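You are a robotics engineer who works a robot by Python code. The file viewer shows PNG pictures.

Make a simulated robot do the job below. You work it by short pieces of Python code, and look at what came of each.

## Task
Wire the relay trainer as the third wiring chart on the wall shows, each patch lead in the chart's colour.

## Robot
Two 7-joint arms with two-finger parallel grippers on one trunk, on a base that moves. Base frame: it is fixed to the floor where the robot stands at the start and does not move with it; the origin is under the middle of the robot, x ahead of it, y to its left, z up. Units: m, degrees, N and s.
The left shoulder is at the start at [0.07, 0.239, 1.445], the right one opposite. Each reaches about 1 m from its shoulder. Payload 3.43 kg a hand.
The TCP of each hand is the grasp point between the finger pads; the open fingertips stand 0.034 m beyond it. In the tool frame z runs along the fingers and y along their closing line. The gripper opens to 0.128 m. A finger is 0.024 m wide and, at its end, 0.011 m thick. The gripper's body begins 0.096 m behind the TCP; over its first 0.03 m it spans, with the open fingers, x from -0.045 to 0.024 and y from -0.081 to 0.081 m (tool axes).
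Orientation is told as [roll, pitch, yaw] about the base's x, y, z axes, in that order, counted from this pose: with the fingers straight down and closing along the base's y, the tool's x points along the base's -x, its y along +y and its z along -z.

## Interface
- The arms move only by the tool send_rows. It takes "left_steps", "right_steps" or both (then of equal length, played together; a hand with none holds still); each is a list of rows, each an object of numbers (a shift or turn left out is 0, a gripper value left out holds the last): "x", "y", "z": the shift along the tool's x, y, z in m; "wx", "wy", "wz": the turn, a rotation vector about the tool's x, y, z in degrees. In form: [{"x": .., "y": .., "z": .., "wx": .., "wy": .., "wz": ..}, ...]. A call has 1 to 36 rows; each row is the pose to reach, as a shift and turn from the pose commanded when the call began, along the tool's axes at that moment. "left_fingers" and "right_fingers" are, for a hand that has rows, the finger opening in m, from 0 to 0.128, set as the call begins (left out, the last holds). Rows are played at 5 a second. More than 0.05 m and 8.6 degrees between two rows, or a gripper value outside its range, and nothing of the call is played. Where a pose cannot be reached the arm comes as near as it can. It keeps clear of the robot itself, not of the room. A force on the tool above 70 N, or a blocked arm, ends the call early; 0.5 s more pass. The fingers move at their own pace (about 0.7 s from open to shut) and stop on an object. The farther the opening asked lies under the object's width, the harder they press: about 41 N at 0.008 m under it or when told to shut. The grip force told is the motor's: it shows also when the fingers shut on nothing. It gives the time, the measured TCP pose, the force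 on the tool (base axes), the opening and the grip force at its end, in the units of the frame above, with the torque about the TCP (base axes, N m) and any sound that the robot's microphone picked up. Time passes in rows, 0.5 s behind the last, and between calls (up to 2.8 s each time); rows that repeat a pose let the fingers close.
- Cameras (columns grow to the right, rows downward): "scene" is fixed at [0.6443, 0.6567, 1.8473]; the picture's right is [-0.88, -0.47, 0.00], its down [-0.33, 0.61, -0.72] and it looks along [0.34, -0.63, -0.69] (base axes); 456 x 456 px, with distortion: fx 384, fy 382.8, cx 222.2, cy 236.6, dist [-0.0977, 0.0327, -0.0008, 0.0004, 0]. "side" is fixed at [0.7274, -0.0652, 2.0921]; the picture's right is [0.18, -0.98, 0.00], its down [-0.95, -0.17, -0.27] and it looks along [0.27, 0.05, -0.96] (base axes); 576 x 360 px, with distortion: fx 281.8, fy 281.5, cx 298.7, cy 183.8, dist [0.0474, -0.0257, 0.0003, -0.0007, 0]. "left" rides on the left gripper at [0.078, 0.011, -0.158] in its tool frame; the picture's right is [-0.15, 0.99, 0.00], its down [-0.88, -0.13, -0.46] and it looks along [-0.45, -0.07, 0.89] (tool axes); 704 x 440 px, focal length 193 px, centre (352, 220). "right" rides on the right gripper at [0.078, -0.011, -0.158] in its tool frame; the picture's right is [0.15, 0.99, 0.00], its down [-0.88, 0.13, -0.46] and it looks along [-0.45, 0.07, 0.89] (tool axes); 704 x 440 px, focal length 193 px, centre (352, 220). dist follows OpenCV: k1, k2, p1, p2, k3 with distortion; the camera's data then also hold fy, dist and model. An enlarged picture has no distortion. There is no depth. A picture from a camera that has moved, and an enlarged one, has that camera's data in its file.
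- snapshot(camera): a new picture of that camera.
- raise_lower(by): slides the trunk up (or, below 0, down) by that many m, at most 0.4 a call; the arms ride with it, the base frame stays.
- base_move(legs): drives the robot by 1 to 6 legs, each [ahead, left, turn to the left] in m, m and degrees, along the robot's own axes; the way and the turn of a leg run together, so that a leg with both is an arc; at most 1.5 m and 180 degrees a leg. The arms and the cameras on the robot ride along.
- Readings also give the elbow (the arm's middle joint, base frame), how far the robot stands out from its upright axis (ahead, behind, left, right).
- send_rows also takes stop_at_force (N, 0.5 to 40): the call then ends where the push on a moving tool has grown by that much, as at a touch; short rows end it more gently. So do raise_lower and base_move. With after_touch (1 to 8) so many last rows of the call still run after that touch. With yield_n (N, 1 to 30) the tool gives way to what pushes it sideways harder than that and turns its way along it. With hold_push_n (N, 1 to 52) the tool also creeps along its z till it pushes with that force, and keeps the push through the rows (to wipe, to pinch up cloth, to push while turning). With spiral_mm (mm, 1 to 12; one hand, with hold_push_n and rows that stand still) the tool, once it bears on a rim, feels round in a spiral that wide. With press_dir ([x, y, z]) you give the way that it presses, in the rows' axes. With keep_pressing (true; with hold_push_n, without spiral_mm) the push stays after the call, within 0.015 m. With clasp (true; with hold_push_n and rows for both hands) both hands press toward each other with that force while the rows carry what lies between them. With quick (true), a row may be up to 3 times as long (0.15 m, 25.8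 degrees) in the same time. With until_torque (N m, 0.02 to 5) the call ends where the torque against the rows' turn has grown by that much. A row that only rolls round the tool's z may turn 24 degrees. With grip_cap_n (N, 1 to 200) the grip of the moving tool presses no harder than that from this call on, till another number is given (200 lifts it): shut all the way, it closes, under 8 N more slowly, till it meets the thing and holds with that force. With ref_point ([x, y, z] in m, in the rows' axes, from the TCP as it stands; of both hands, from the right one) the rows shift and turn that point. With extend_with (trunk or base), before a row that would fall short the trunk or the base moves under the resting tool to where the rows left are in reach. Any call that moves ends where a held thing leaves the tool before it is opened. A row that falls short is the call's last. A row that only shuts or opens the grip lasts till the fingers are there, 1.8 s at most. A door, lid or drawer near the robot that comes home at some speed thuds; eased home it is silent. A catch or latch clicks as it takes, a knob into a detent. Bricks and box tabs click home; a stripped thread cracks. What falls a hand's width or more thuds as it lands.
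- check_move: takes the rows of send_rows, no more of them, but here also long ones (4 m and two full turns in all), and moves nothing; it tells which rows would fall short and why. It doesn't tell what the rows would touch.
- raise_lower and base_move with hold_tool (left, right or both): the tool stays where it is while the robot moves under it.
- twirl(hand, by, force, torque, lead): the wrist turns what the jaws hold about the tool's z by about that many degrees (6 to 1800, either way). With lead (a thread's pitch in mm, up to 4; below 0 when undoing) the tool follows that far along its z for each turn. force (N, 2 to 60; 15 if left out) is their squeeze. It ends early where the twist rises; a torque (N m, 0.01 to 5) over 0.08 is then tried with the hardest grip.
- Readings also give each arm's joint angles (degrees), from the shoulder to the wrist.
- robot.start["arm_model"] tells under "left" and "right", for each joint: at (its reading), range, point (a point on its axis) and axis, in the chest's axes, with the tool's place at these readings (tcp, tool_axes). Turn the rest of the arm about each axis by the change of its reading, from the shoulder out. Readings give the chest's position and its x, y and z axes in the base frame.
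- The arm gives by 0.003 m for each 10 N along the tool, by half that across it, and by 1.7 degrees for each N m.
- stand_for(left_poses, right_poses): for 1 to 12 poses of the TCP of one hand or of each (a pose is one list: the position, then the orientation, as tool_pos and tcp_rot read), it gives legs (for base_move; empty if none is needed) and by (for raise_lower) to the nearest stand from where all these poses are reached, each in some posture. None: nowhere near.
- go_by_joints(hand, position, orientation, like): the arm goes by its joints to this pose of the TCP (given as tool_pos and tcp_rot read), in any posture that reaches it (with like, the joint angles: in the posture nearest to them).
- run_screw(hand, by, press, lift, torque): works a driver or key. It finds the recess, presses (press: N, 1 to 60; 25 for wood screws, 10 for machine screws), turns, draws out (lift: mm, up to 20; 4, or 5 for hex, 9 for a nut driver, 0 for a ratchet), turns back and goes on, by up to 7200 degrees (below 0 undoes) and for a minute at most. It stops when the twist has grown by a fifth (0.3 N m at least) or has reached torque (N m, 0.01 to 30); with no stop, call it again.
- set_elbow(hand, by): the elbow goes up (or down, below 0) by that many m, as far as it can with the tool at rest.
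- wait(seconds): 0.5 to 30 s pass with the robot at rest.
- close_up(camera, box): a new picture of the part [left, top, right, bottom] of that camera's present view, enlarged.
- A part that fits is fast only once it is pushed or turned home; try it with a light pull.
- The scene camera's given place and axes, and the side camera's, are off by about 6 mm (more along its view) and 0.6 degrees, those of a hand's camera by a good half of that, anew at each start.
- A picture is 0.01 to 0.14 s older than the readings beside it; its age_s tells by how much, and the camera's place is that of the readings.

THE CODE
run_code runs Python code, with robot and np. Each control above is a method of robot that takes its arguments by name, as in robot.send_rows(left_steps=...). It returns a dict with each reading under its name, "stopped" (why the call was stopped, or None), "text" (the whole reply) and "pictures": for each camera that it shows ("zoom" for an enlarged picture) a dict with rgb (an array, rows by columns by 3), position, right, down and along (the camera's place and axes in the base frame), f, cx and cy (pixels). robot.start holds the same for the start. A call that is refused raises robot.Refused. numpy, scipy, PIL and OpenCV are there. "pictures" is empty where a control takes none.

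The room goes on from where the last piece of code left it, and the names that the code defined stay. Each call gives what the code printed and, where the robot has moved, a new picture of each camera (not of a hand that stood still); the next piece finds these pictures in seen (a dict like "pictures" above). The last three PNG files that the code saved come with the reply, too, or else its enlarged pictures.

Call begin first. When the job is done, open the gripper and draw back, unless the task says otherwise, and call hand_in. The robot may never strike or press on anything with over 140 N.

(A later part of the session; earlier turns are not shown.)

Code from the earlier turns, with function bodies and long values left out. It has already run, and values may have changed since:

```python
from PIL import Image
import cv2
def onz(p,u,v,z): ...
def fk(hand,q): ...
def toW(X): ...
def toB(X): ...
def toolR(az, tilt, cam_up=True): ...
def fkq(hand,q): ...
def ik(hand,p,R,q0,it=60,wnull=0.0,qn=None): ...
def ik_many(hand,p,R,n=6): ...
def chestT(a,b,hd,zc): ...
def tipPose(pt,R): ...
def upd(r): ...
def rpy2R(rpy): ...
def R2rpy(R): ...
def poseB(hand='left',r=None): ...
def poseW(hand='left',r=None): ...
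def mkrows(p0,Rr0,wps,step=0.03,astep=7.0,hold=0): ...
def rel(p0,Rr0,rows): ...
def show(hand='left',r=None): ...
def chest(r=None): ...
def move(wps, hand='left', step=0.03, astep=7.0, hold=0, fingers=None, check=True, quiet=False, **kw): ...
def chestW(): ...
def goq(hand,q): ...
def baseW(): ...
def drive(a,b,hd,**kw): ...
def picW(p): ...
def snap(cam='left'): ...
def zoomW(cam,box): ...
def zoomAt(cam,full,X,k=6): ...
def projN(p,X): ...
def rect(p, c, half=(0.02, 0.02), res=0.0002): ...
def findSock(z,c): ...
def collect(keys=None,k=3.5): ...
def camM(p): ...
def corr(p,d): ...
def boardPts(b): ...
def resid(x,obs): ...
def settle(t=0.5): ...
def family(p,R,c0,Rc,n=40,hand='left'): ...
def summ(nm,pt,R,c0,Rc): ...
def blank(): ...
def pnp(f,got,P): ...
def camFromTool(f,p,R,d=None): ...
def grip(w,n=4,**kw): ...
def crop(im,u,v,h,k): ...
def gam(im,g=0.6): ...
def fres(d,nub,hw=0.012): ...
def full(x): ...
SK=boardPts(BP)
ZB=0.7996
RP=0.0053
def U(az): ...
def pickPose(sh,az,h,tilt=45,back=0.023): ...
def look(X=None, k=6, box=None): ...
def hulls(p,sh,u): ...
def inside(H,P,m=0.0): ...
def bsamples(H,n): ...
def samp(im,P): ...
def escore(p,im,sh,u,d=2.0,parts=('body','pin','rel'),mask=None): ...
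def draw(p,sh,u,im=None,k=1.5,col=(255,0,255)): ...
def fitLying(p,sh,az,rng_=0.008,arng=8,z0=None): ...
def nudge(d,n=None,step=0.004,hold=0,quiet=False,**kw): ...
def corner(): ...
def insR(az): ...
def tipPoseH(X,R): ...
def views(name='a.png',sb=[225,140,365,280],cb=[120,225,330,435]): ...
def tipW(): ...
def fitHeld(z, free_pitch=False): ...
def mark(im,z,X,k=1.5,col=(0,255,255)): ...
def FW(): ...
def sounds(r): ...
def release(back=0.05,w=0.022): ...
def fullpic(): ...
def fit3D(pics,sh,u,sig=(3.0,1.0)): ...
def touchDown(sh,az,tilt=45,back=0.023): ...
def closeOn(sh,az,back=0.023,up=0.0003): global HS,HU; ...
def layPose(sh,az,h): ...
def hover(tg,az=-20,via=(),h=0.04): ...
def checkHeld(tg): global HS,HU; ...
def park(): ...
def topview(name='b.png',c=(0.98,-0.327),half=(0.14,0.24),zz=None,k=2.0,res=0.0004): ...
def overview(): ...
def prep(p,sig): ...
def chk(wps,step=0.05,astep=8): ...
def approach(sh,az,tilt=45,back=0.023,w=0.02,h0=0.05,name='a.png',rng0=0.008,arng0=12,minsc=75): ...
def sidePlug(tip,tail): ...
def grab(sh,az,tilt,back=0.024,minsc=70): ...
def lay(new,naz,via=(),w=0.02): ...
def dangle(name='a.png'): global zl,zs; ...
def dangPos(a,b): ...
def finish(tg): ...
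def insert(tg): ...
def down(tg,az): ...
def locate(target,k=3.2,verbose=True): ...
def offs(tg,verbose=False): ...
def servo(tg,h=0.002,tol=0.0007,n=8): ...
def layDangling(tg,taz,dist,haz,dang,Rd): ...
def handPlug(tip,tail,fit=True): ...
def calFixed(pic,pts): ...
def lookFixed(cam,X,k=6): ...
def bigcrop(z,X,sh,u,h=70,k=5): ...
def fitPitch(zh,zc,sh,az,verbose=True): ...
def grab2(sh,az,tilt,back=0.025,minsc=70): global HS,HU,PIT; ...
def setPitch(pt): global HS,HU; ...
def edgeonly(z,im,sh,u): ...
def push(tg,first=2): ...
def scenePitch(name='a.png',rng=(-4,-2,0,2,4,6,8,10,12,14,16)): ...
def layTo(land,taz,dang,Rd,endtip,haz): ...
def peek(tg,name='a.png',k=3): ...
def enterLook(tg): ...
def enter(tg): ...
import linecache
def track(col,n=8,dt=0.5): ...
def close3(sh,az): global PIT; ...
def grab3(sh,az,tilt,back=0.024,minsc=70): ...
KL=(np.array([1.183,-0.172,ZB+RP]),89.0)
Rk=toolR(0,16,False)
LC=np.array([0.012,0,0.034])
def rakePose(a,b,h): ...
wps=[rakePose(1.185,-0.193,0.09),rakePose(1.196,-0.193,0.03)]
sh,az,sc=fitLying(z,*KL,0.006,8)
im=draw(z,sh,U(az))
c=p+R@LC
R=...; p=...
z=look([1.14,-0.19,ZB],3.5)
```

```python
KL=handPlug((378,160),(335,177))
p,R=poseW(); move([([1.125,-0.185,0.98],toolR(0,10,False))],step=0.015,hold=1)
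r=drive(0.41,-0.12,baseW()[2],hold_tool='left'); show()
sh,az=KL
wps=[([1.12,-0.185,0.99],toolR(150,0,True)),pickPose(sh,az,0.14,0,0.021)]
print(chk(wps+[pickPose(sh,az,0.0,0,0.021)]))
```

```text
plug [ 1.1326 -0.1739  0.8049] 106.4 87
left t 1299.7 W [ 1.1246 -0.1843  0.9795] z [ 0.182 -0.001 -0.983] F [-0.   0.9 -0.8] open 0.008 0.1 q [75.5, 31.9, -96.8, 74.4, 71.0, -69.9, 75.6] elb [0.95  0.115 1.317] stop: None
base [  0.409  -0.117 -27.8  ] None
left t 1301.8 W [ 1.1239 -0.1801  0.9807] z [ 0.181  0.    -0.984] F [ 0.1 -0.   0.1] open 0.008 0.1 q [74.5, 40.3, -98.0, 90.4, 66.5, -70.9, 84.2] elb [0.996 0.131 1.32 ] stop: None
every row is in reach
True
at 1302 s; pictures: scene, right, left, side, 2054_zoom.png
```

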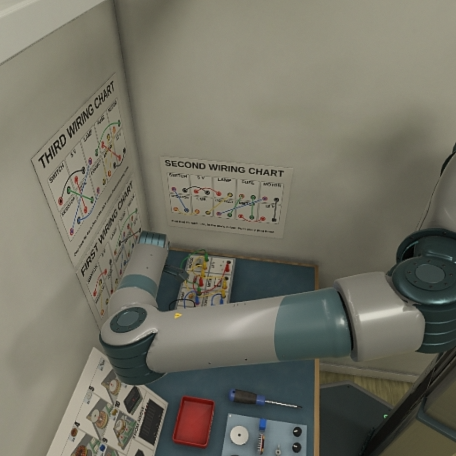

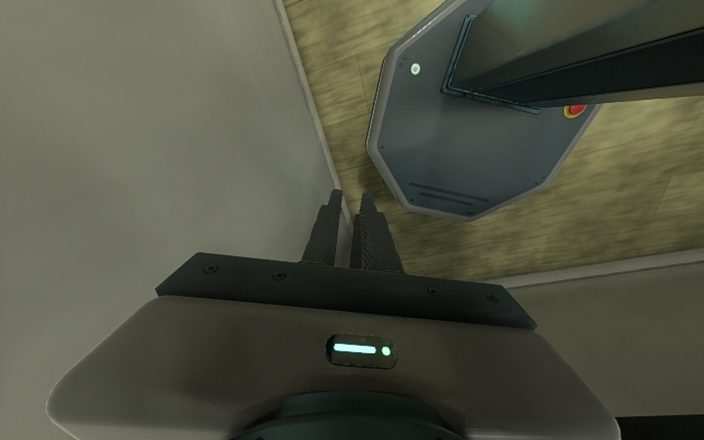

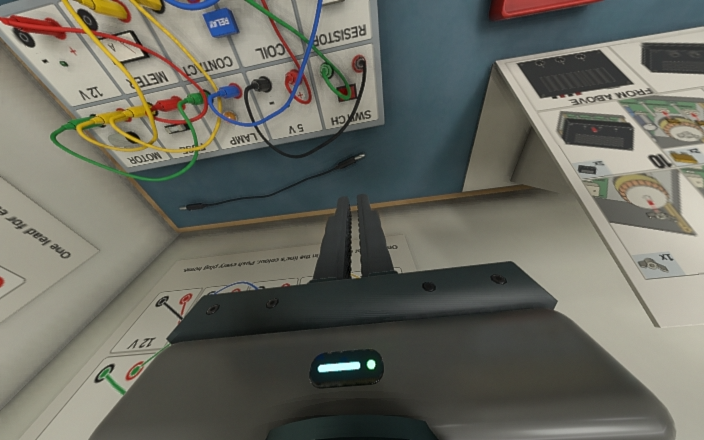

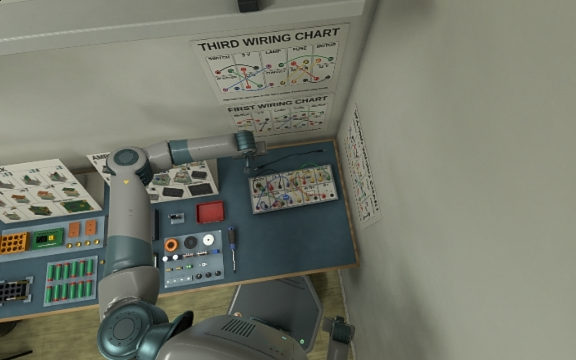

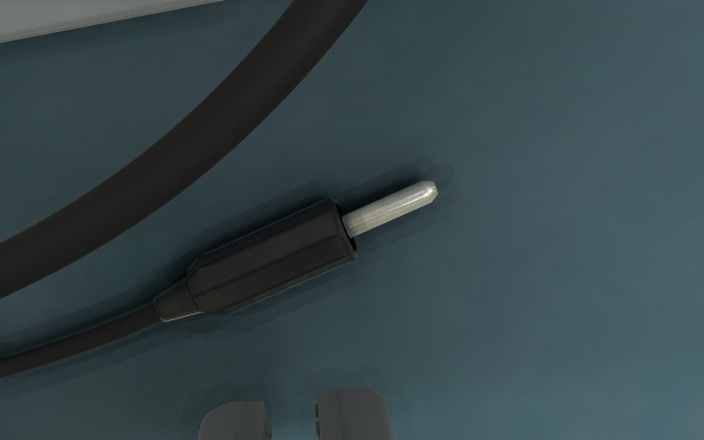

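```python
r=move(wps,step=0.012,astep=6,hold=1,fingers=0.02,stop_at_force=8)
if not r['stopped']:
    sh,az,sc=approach(sh,az,0,0.021,minsc=60)
```

```text
left t 1305.1 W [ 1.1361 -0.1839  0.9727] z [ 0.001  0.002 -1.   ] F [-0.4 -0.2  0.2] open 0.02 0.0 q [76.4, 37.1, -100.0, 78.2, 82.4, -70.1, -2.3] elb [1.003 0.103 1.329] stop: None
left t 1309.2 W [ 1.1347 -0.1835  0.8845] z [-0.     0.002 -1.   ] F [ 0.2 -0.1  0.1] open 0.02 0.1 q [69.2, 32.9, -101.1, 68.8, 80.5, -63.1, -6.2] elb [0.989 0.078 1.279] stop: None
fit [ 1.1316 -0.1759  0.8049] 106.7 100
left t 1311.8 W [ 1.135  -0.1818  0.8445] z [-0.003 -0.008 -1.   ] F [-0.4  0.4  0.2] open 0.02 0.1 q [65.4, 30.6, -100.3, 63.1, 80.1, -60.0, -8.7] elb [0.978 0.069 1.252] stop: None
fit [ 1.1321 -0.1741  0.8049] 106.7 96
at 1312 s; pictures: scene, left, side, a.png
```

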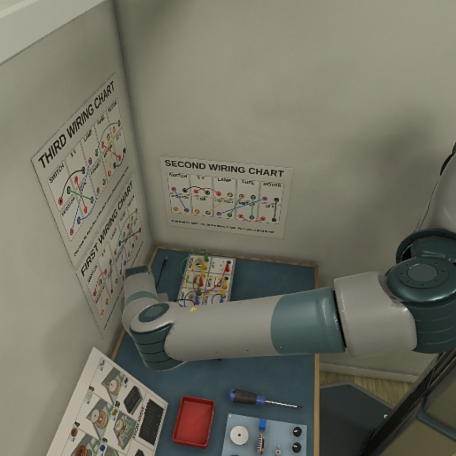

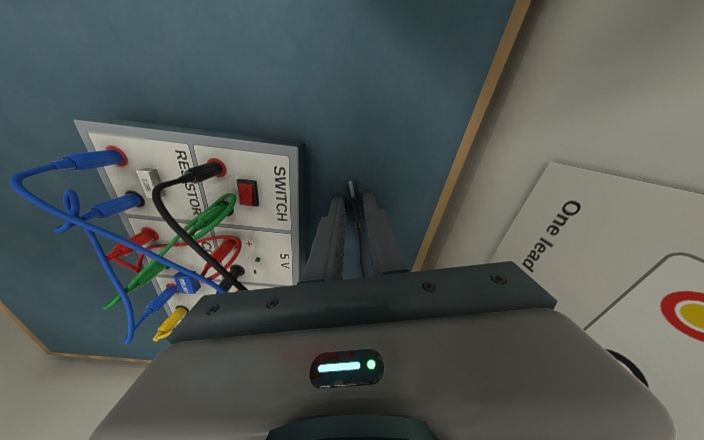

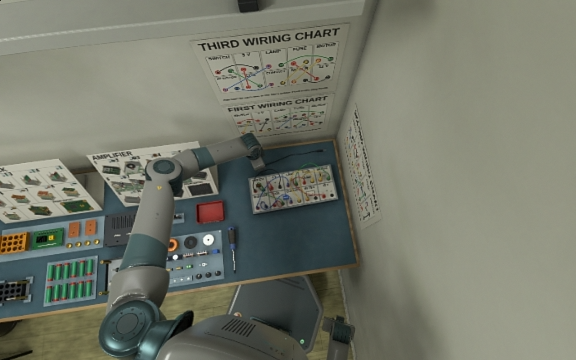

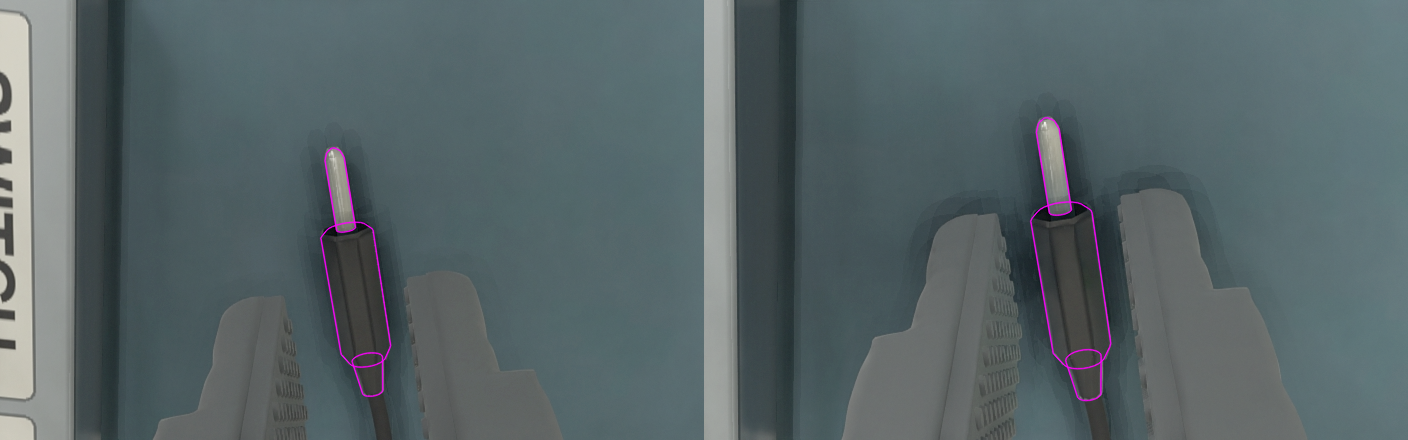

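```python
sh,az=grab(sh,az,0,0.021,minsc=60)
nudge([0,-0.004,0.04],step=0.01,stop_at_force=8)
Ru=toolR(103,0,True)
wps=[tipPoseH([1.125,-0.19,0.95],Ru),tipPoseH([1.123,-0.23,1.06],Ru),tipPoseH([1.12,-0.25,1.16],Ru),tipPoseH([1.115,-0.24,1.27],Ru)]
if chk(wps):
    r=move(wps,step=0.008,hold=1,stop_at_force=8); settle(2)
    views('b.png',sb=[215,90,375,250],cb=[70,150,330,410])
```

```text
touch True corner h mm -0.2 behind 22.0 side 0.8 az 107.0 sc 90
closed 0.0095 41.2 HS [0.0092 0.     0.0299] HU [1.     0.     0.0035]
left t 1319.7 W [ 1.1319 -0.1871  0.8735] z [-0.003  0.003 -1.   ] F [ 0.3 -0.3 -0.5] open 0.0095 41.3 q [67.4, 31.9, -99.3, 67.2, 79.3, -63.4, -5.7] elb [0.985 0.077 1.269] stop: None
every row is in reach
left t 1338.2 W [ 1.1227 -0.2652  1.2996] z [ 0.001 -0.005 -1.   ] F [ 1.  -0.5 -0.1] open 0.0095 41.0 q [101.1, 30.4, -89.9, 78.0, 98.1, -97.2, -1.6] elb [1.006 0.051 1.486] stop: None
at 1340 s; pictures: scene, left, side, b.png
```

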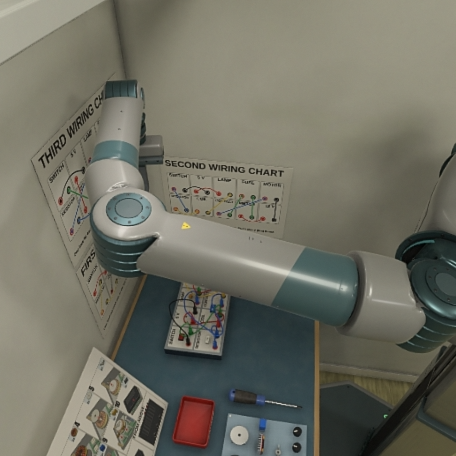

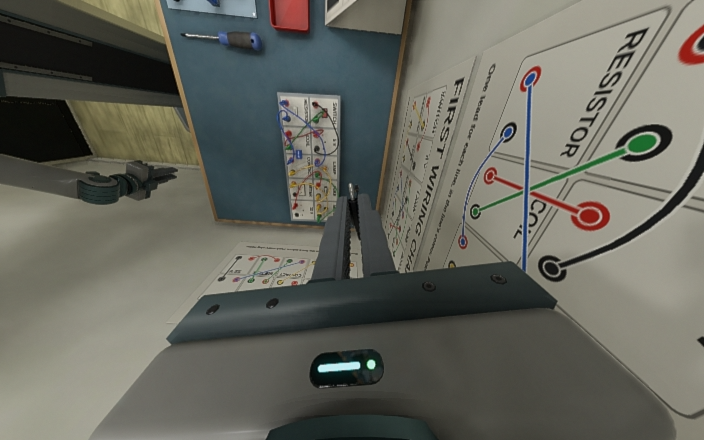

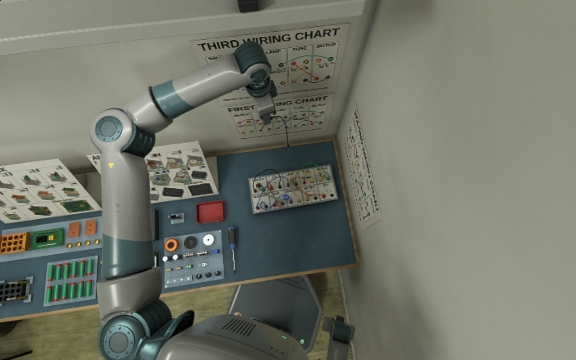

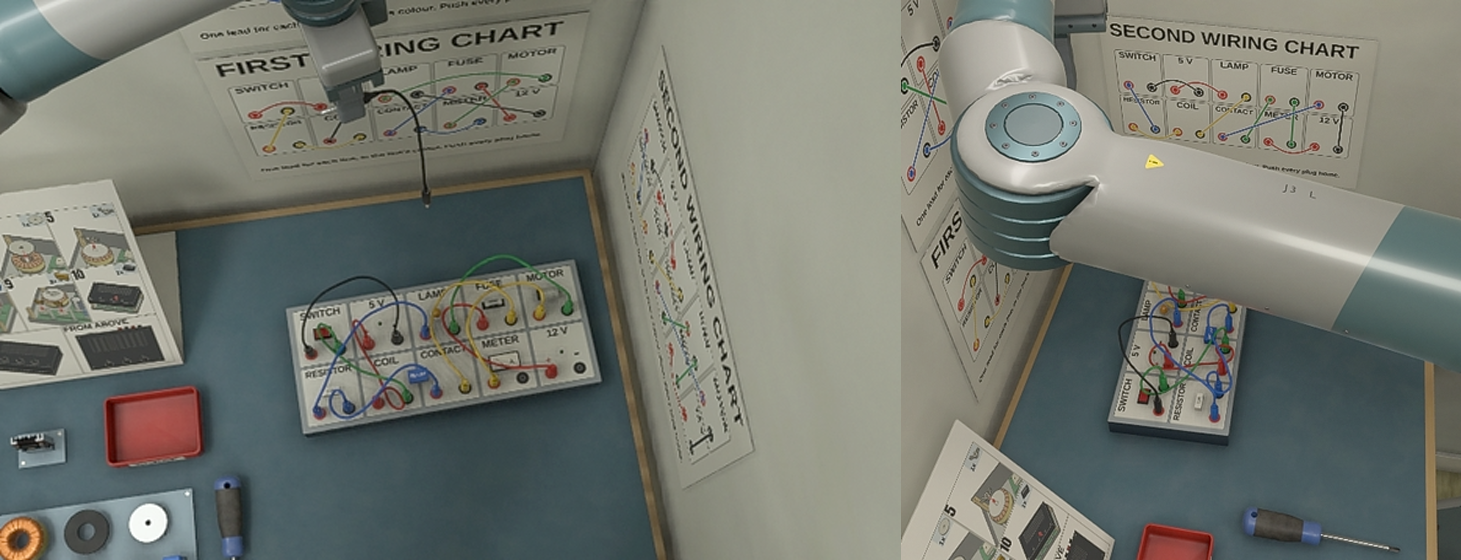

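```python
Ru=toolR(100,0,True); Ru2=toolR(92,0,True)
wps=[tipPoseH([0.95,-0.28,1.28],Ru),tipPoseH([0.78,-0.33,1.27],Ru2),tipPoseH([0.765,-0.375,1.12],Ru2)]
wps2=[tipPoseH([0.765,-0.375,1.08],Ru2),tipPoseH([0.765,-0.34,1.06],Ru2),tipPoseH([0.765,-0.26,0.995],Ru2),tipPoseH([0.765,-0.17,0.91],Ru2),tipPoseH([0.765,-0.125,0.84],Ru2)]
if chk(wps+wps2):
    move(wps,step=0.015,hold=2); settle(2)
    move(wps2,step=0.012,hold=1,stop_at_force=8)
    lay(np.array([0.765,-0.135,ZB+RP]),92); settle()
    z=look([0.765,-0.135,ZB]); KL=fitLying(z,np.array([0.765,-0.135,ZB+RP]),92,0.008,12)[:2]; print(KL)
    views('b.png')
```

```text
every row is in reach
left t 1349.6 W [ 0.7632 -0.4007  1.1512] z [ 0.005  0.002 -1.   ] F [ 1.2  0.  -0.4] open 0.0095 41.0 q [92.8, 5.2, -96.6, 110.8, 90.2, -83.3, 45.0] elb [ 0.966 -0.133  1.428] stop: None
left t 1368.7 W [ 0.7667 -0.1511  0.87  ] z [-0.005 -0.    -1.   ] F [-0.   0.2 -0.1] open 0.0095 41.4 q [67.6, 30.1, -124.2, 125.9, 44.8, -69.0, 50.3] elb [0.981 0.068 1.248] stop: None
laid, corner h 0.1 True
(array([ 0.7637, -0.1351,  0.8049]), np.float64(89.76652824575368))
at 1376 s; pictures: scene, left, side, b.png
```

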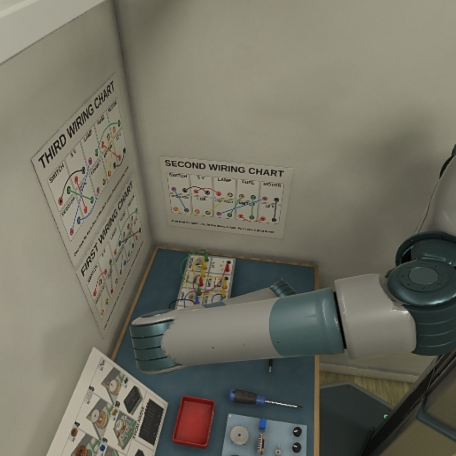

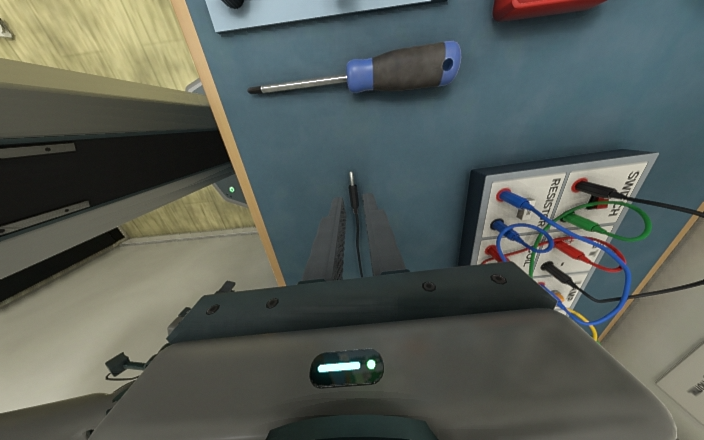

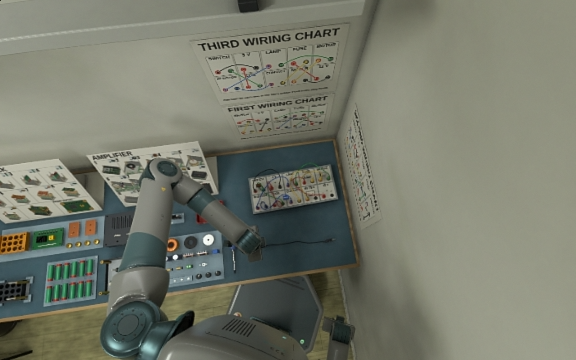

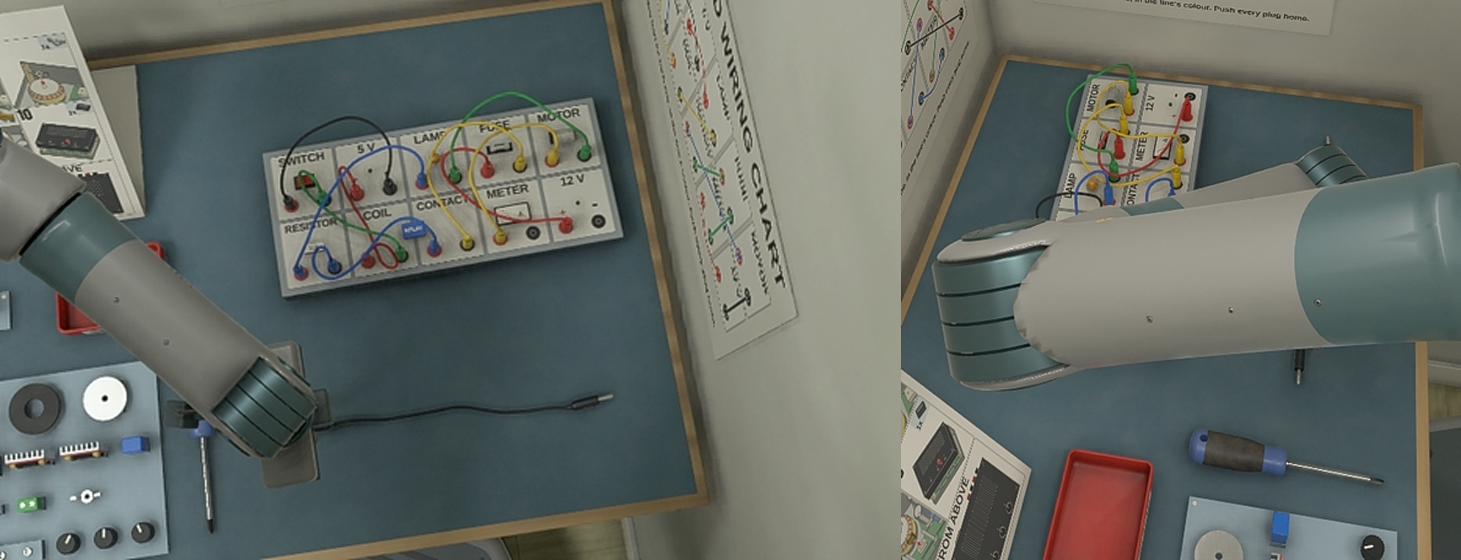

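```python
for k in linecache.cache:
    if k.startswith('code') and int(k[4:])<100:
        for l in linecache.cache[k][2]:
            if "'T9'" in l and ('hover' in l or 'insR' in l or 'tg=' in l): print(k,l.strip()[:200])
sh,az=KL
wps=[pickPose(sh,az,0.07,45)]
assert chk(wps+[pickPose(sh,az,0,45)])
move(wps,hold=1,fingers=0.02,step=0.015)
sh,az,sc=approach(sh,az,45,minsc=60)
```

```text
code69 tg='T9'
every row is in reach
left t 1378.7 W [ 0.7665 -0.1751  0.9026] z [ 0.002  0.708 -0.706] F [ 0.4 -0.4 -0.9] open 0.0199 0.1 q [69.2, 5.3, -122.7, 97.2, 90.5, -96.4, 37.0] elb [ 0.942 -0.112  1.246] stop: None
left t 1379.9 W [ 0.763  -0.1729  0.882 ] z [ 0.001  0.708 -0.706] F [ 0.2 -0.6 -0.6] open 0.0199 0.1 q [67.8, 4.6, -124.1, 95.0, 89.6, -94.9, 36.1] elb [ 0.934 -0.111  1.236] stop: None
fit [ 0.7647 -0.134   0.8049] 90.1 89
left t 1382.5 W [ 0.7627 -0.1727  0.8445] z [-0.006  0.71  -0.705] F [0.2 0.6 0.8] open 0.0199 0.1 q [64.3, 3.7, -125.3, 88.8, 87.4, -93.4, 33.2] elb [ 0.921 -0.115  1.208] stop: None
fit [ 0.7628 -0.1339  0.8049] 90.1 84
at 1383 s; pictures: scene, left, side, a.png
```

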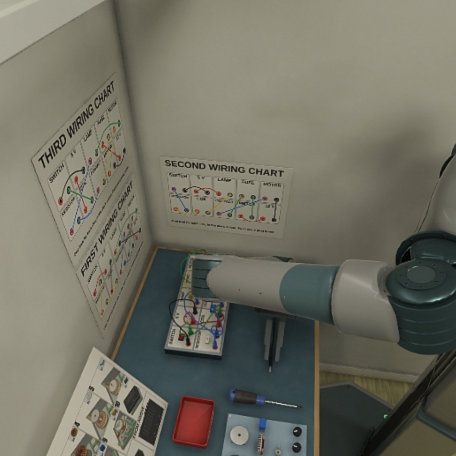

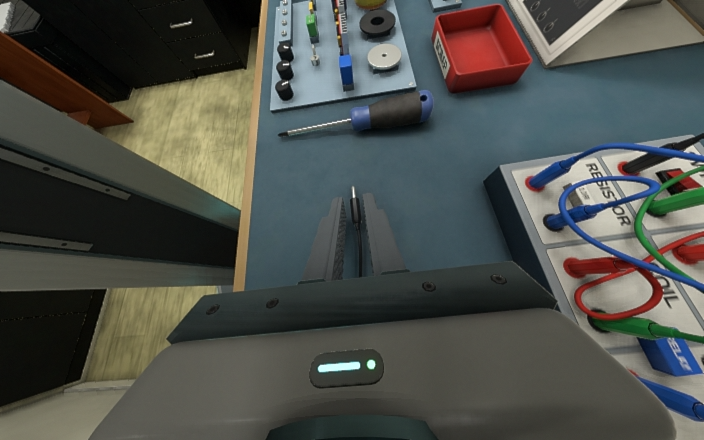

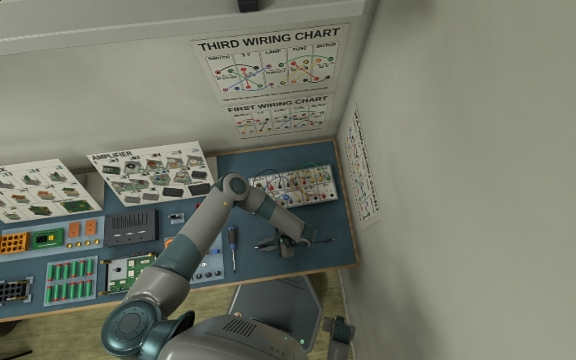

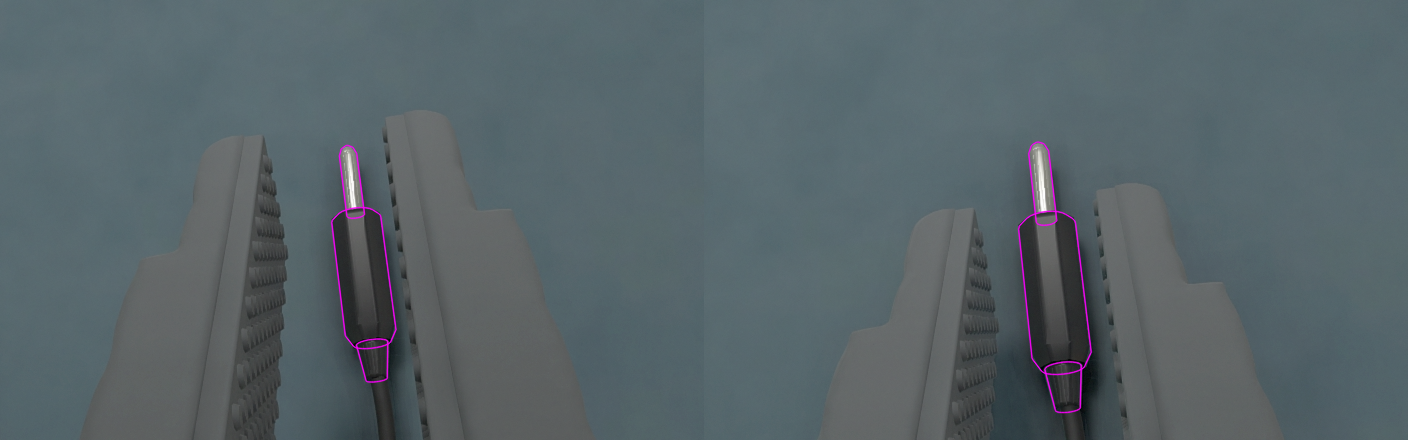

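```python
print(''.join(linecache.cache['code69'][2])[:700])
sh,az=grab(sh,az,45,minsc=60)
nudge([0,-0.006,0.04],step=0.01)
Rd=toolR(-165,5,True)
wps=[tipPoseH([0.755,-0.19,0.95],toolR(112,28,True)),tipPoseH([0.745,-0.30,1.03],toolR(132,15,True)),tipPoseH([0.73,-0.385,1.09],toolR(165,8,True)),tipPoseH([0.70,-0.41,1.10],toolR(-175,6,True)),tipPoseH([0.685,-0.425,1.075],Rd)]
if chk(wps):
    move(wps,step=0.018,astep=6,hold=1); settle(2)
    X=tipW()+[0.08,0.02,-0.2]
    zc=lookFixed('scene',X,6); zl=look(X,5); zs=lookFixed('side',X,6)
    Image.fromarray(np.hstack([cv2.resize(gam(zc['rgb'],0.7),(700,700)),cv2.resize(gam(zl['rgb'],0.6),(1120,700))[:,200:900]])).save('a.png'); print(tipW())
    Image.fromarray(gam(zs['rgb'],0.7)).save('b.png')
```

```text
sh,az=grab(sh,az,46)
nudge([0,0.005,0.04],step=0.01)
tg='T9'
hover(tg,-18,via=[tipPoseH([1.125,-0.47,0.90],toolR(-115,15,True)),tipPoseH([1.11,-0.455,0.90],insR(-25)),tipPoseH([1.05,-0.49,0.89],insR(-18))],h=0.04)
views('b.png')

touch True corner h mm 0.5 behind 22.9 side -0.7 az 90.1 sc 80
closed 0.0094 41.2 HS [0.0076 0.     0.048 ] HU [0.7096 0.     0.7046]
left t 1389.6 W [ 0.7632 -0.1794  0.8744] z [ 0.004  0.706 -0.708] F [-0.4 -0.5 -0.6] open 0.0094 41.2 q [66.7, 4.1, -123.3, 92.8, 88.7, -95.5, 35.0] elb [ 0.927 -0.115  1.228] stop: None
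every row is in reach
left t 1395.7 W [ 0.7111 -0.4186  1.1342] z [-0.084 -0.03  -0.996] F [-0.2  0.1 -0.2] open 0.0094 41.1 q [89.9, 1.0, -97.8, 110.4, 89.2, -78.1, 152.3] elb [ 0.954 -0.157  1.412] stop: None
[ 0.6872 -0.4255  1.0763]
at 1398 s; pictures: scene, left, side, a.png, b.png
```

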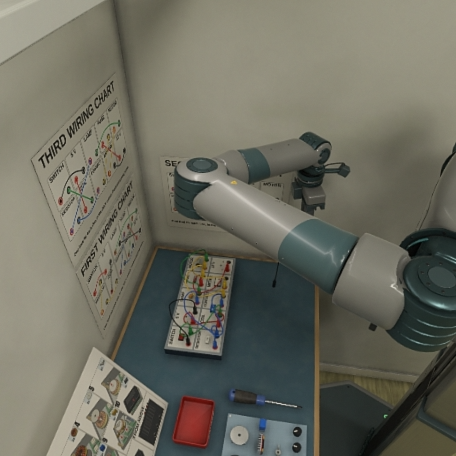

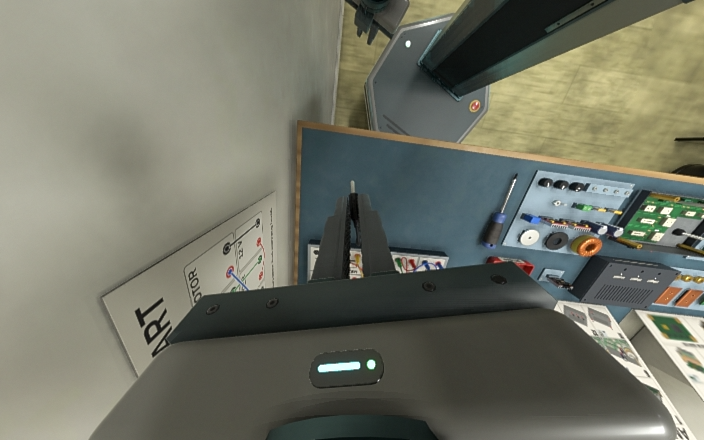

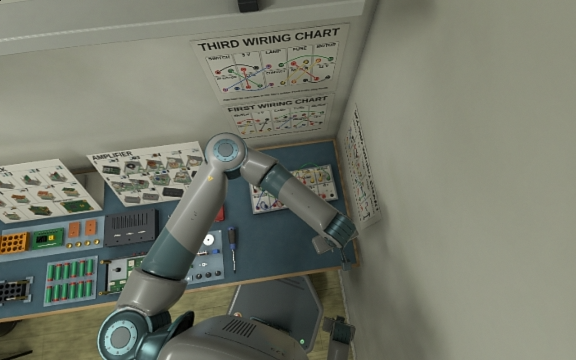

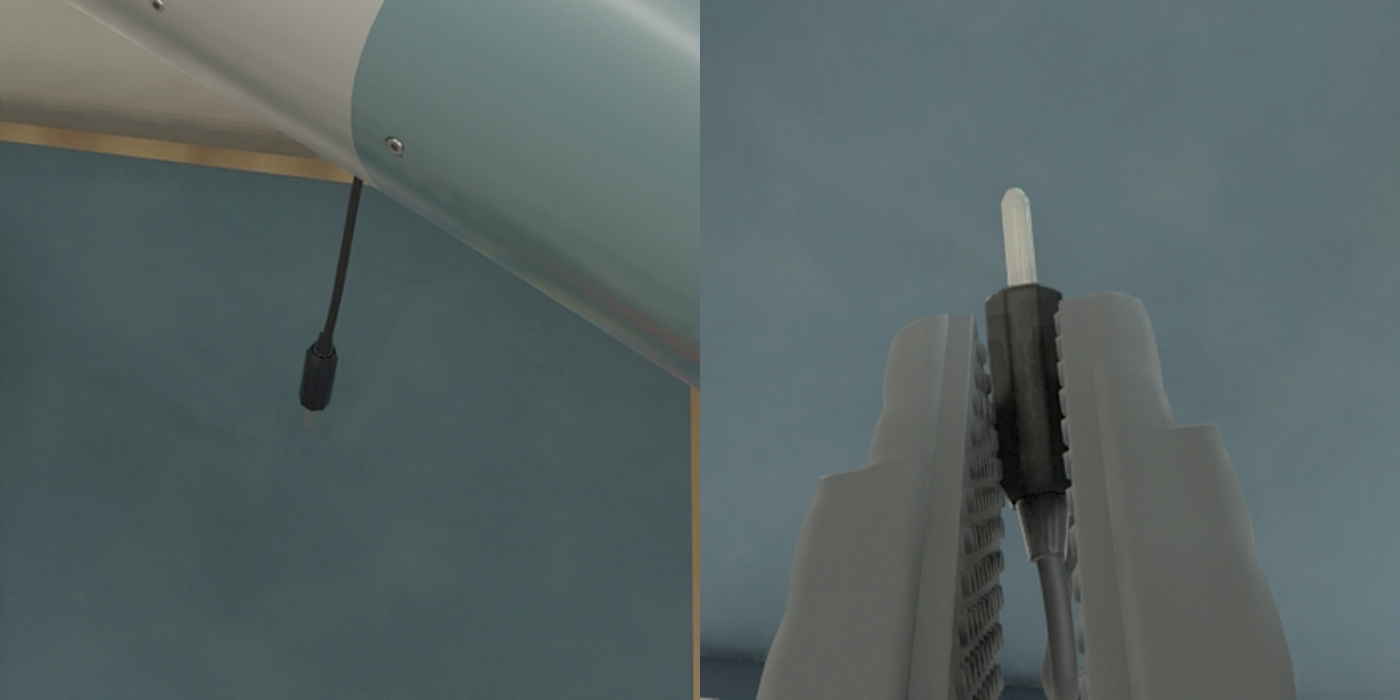

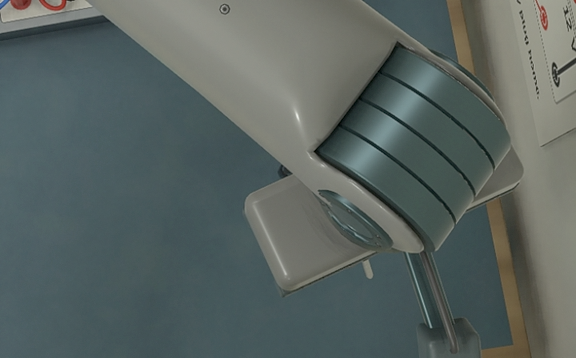

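```python
X=onz(zc,309*456/700,428*456/700,tipW()[2]-0.24); print(X,X-tipW()); dang=X-tipW(); dang[2]=-0.24
tg='B9'
layTo([0.762,-0.408],172,dang,Rd,[0.905,-0.494,0.895],-10)
views('b.png'); peek(tg)
```

```text
[ 0.7766 -0.3986  0.8363] [ 0.0894  0.0269 -0.24  ]
land [ 0.762  -0.408   0.7996] [ 0.6726 -0.4349  1.0396]
every row is in reach
left t 1398.9 W [ 0.6955 -0.4287  1.1157] z [-0.085 -0.021 -0.996] F [-0.2  0.3  0.1] open 0.0094 40.9 q [88.3, -1.4, -99.0, 108.7, 87.7, -77.6, 153.0] elb [ 0.943 -0.174  1.4  ] stop: None
left t 1406.0 W [ 0.8779 -0.4887  0.951 ] z [ 0.7   -0.126 -0.703] F [0.  0.4 0.4] open 0.0094 40.9 q [74.0, -11.0, -121.4, 84.6, 37.5, -89.3, 131.5] elb [ 0.884 -0.217  1.287] stop: None
at 1406 s; pictures: scene, left, side, b.png, a.png
```

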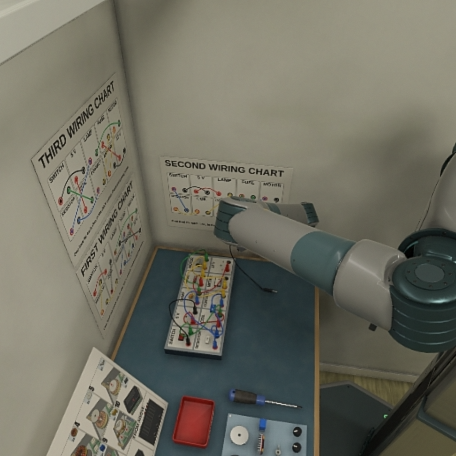

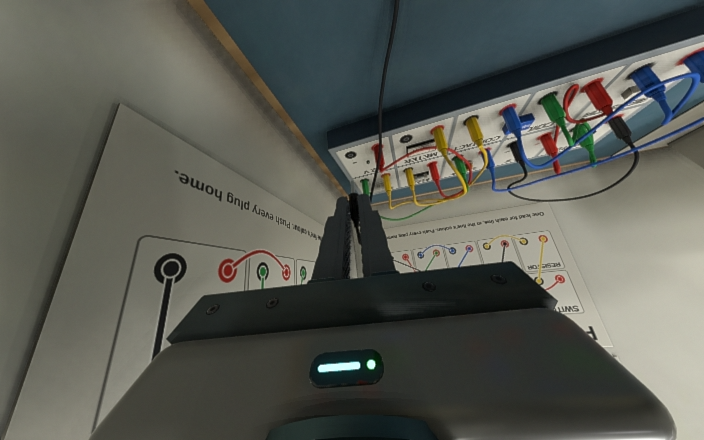

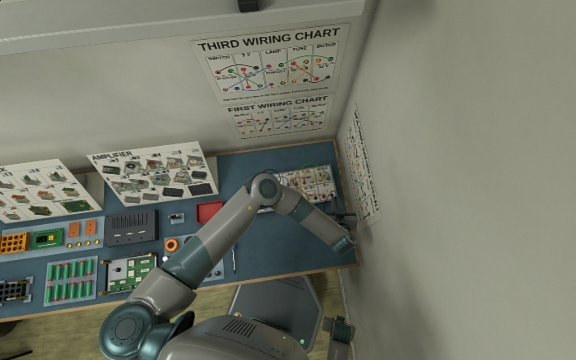

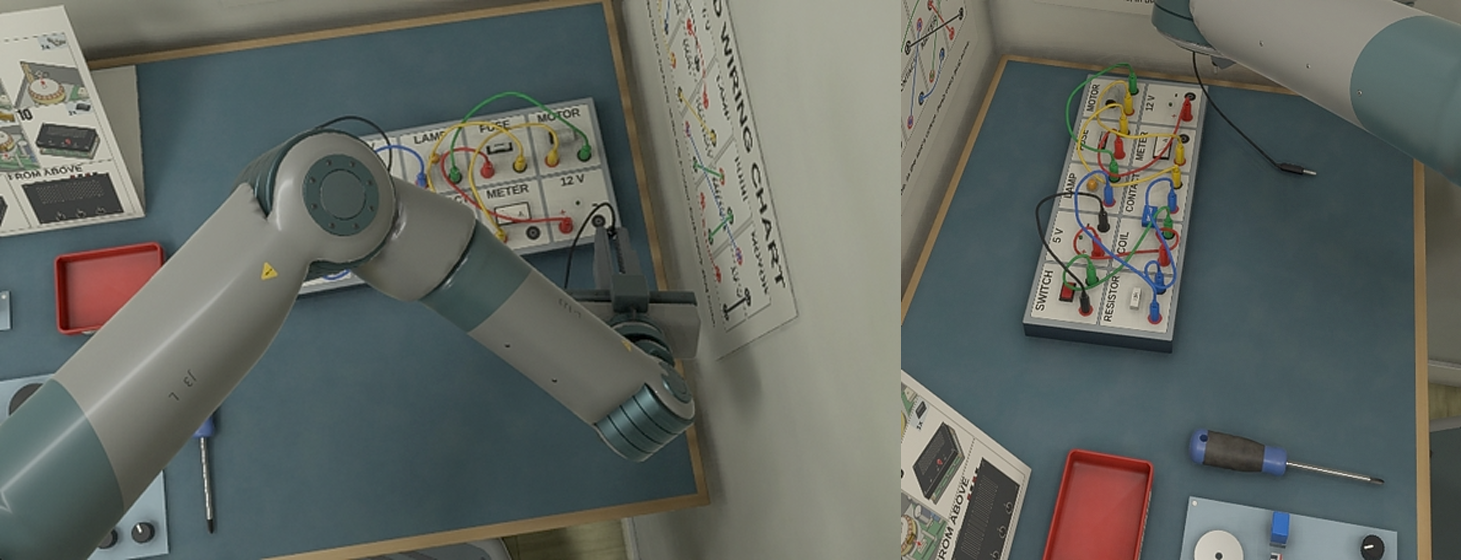

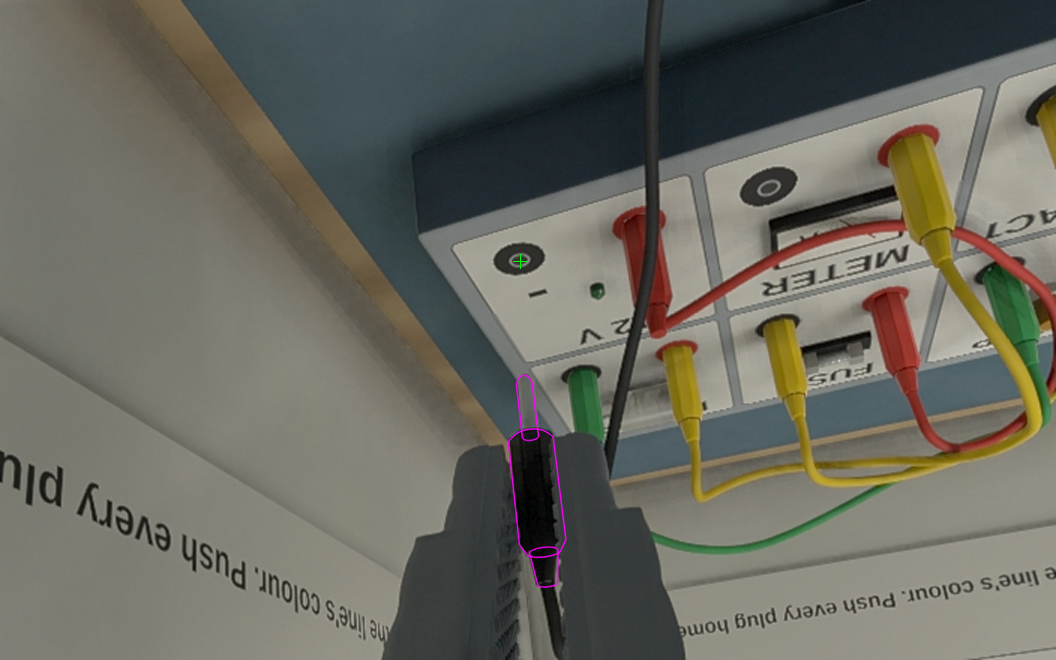

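```python
ZT=SK[tg][2]
r=move([tipPoseH([0.918,-0.499,ZT+0.03],insR(-14)),tipPoseH([0.93,-0.499,ZT+0.012],insR(-14)),tipPoseH(SK[tg]+[0,0,0.008],insR(-14))],step=0.005,astep=3,stop_at_force=4); settle()
checkHeld(tg); views('b.png')
```

```text
left t 1410.7 W [ 0.9123 -0.4915  0.8982] z [ 0.688 -0.172 -0.705] F [0.1 0.2 0. ] open 0.0094 41.2 q [68.3, -8.2, -121.6, 77.1, 30.0, -81.2, 125.4] elb [ 0.884 -0.195  1.244] stop: None
held fit [0.28 0.2  0.88] 20.5 opening 0.0094
rings ['B7', 'B9'] rms px 0.01 tip err mm [1.46 0.28 0.43]
tip - socket [0.56 1.12 7.58]
at 1411 s; pictures: scene, left, side, a.png, b.png
```

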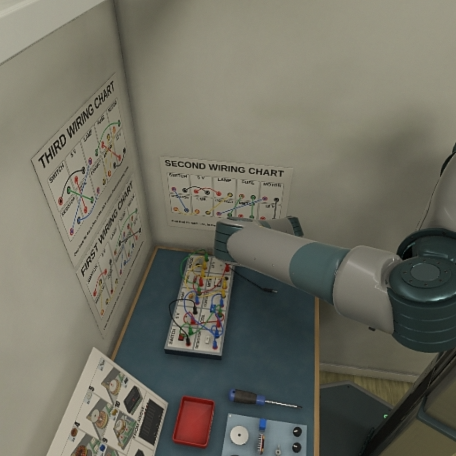

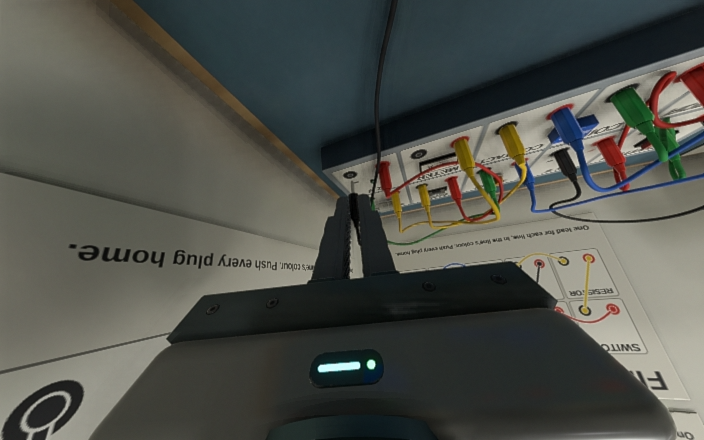

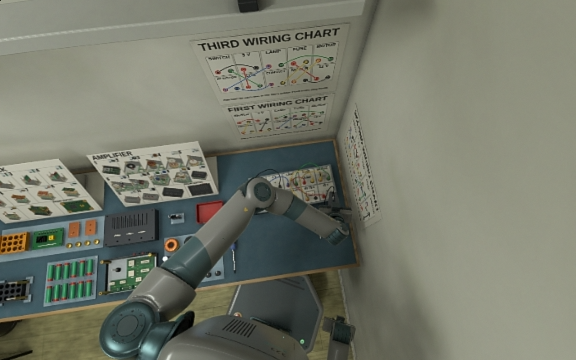

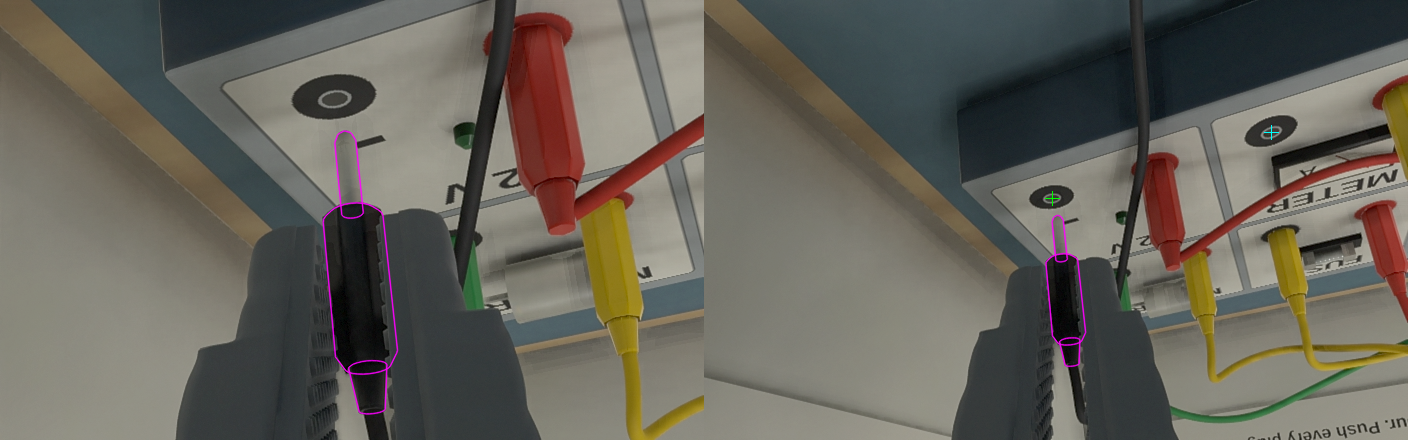

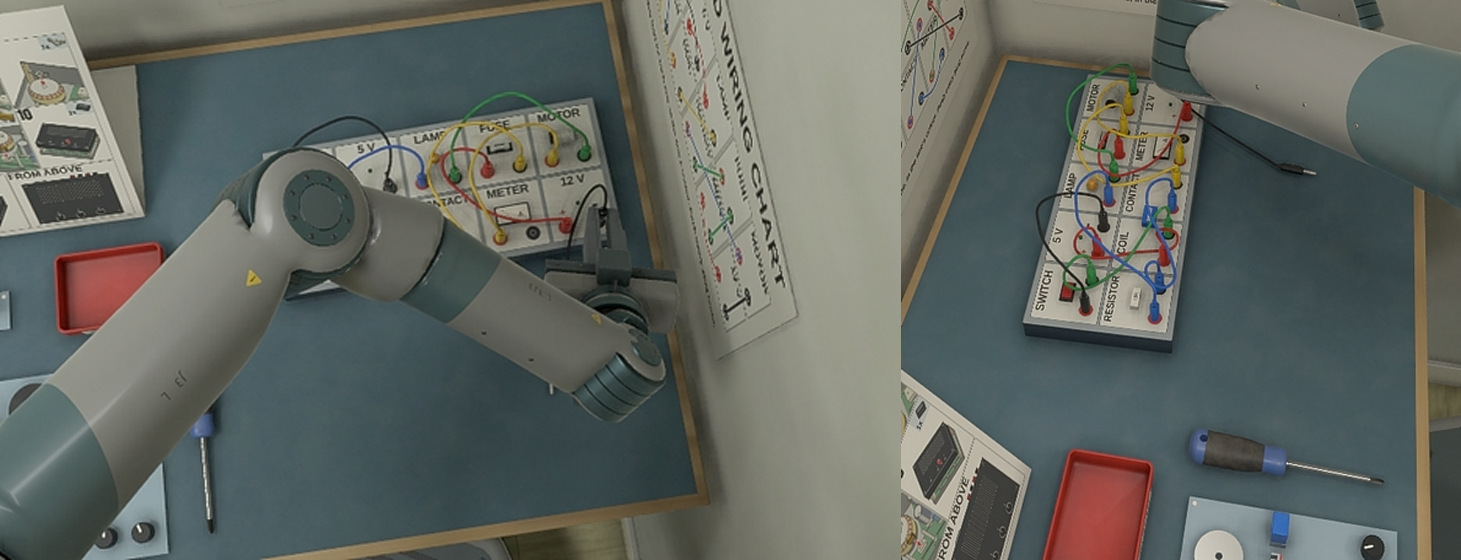

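```python
ok=insert(tg)
if ok:
    p,R=poseW(); move([(p+[-0.015,0.008,0.04],R),([0.83,-0.43,0.96],toolR(-8,20,False)),([0.83,-0.41,0.97],toolR(-5,0,False))],step=0.015,hold=1,fingers=0.02); settle()
    views('b.png')
```

```text
servo [(0.5, 1.1, 7.6), (-0.8, -0.8, 3.6), (1.6, 0.0, 1.6), (1.0, -1.2, 2.5), (0.5, -0.6, 2.6)]
entered [-0.26 -0.08 -4.57] [-0.7  1.   1.9] 
  push [(-8.3, 2.3, 2.6), (-11.1, 4.5, 0.7), (-11.5, 6.2, 1.2), (-12.8, 10.6, 2.6), (-13.1, 11.5, 2.4), (-17.0, 8.9, 2.2, 'heard: snap'), (-17.3, 11.0, 1.2), (-17.3, 14.4, 3.0)]
snapped True
left t 1429.4 W [ 0.8795 -0.484   0.9099] z [ 0.686 -0.172 -0.707] F [-0.3 -0.1  0.3] open 0.0218 0.1 q [67.8, -8.3, -120.2, 82.5, 29.2, -86.7, 126.9] elb [ 0.882 -0.196  1.245] stop: None
left t 1432.0 W [ 0.831  -0.4078  0.969 ] z [-0.005 -0.001 -1.   ] F [0.2 0.3 0.3] open 0.0196 0.2 q [69.7, 8.7, -97.1, 95.2, 68.9, -81.9, 112.1] elb [ 0.955 -0.094  1.265] stop: None
at 1433 s; pictures: scene, left, side, a.png, b.png
```

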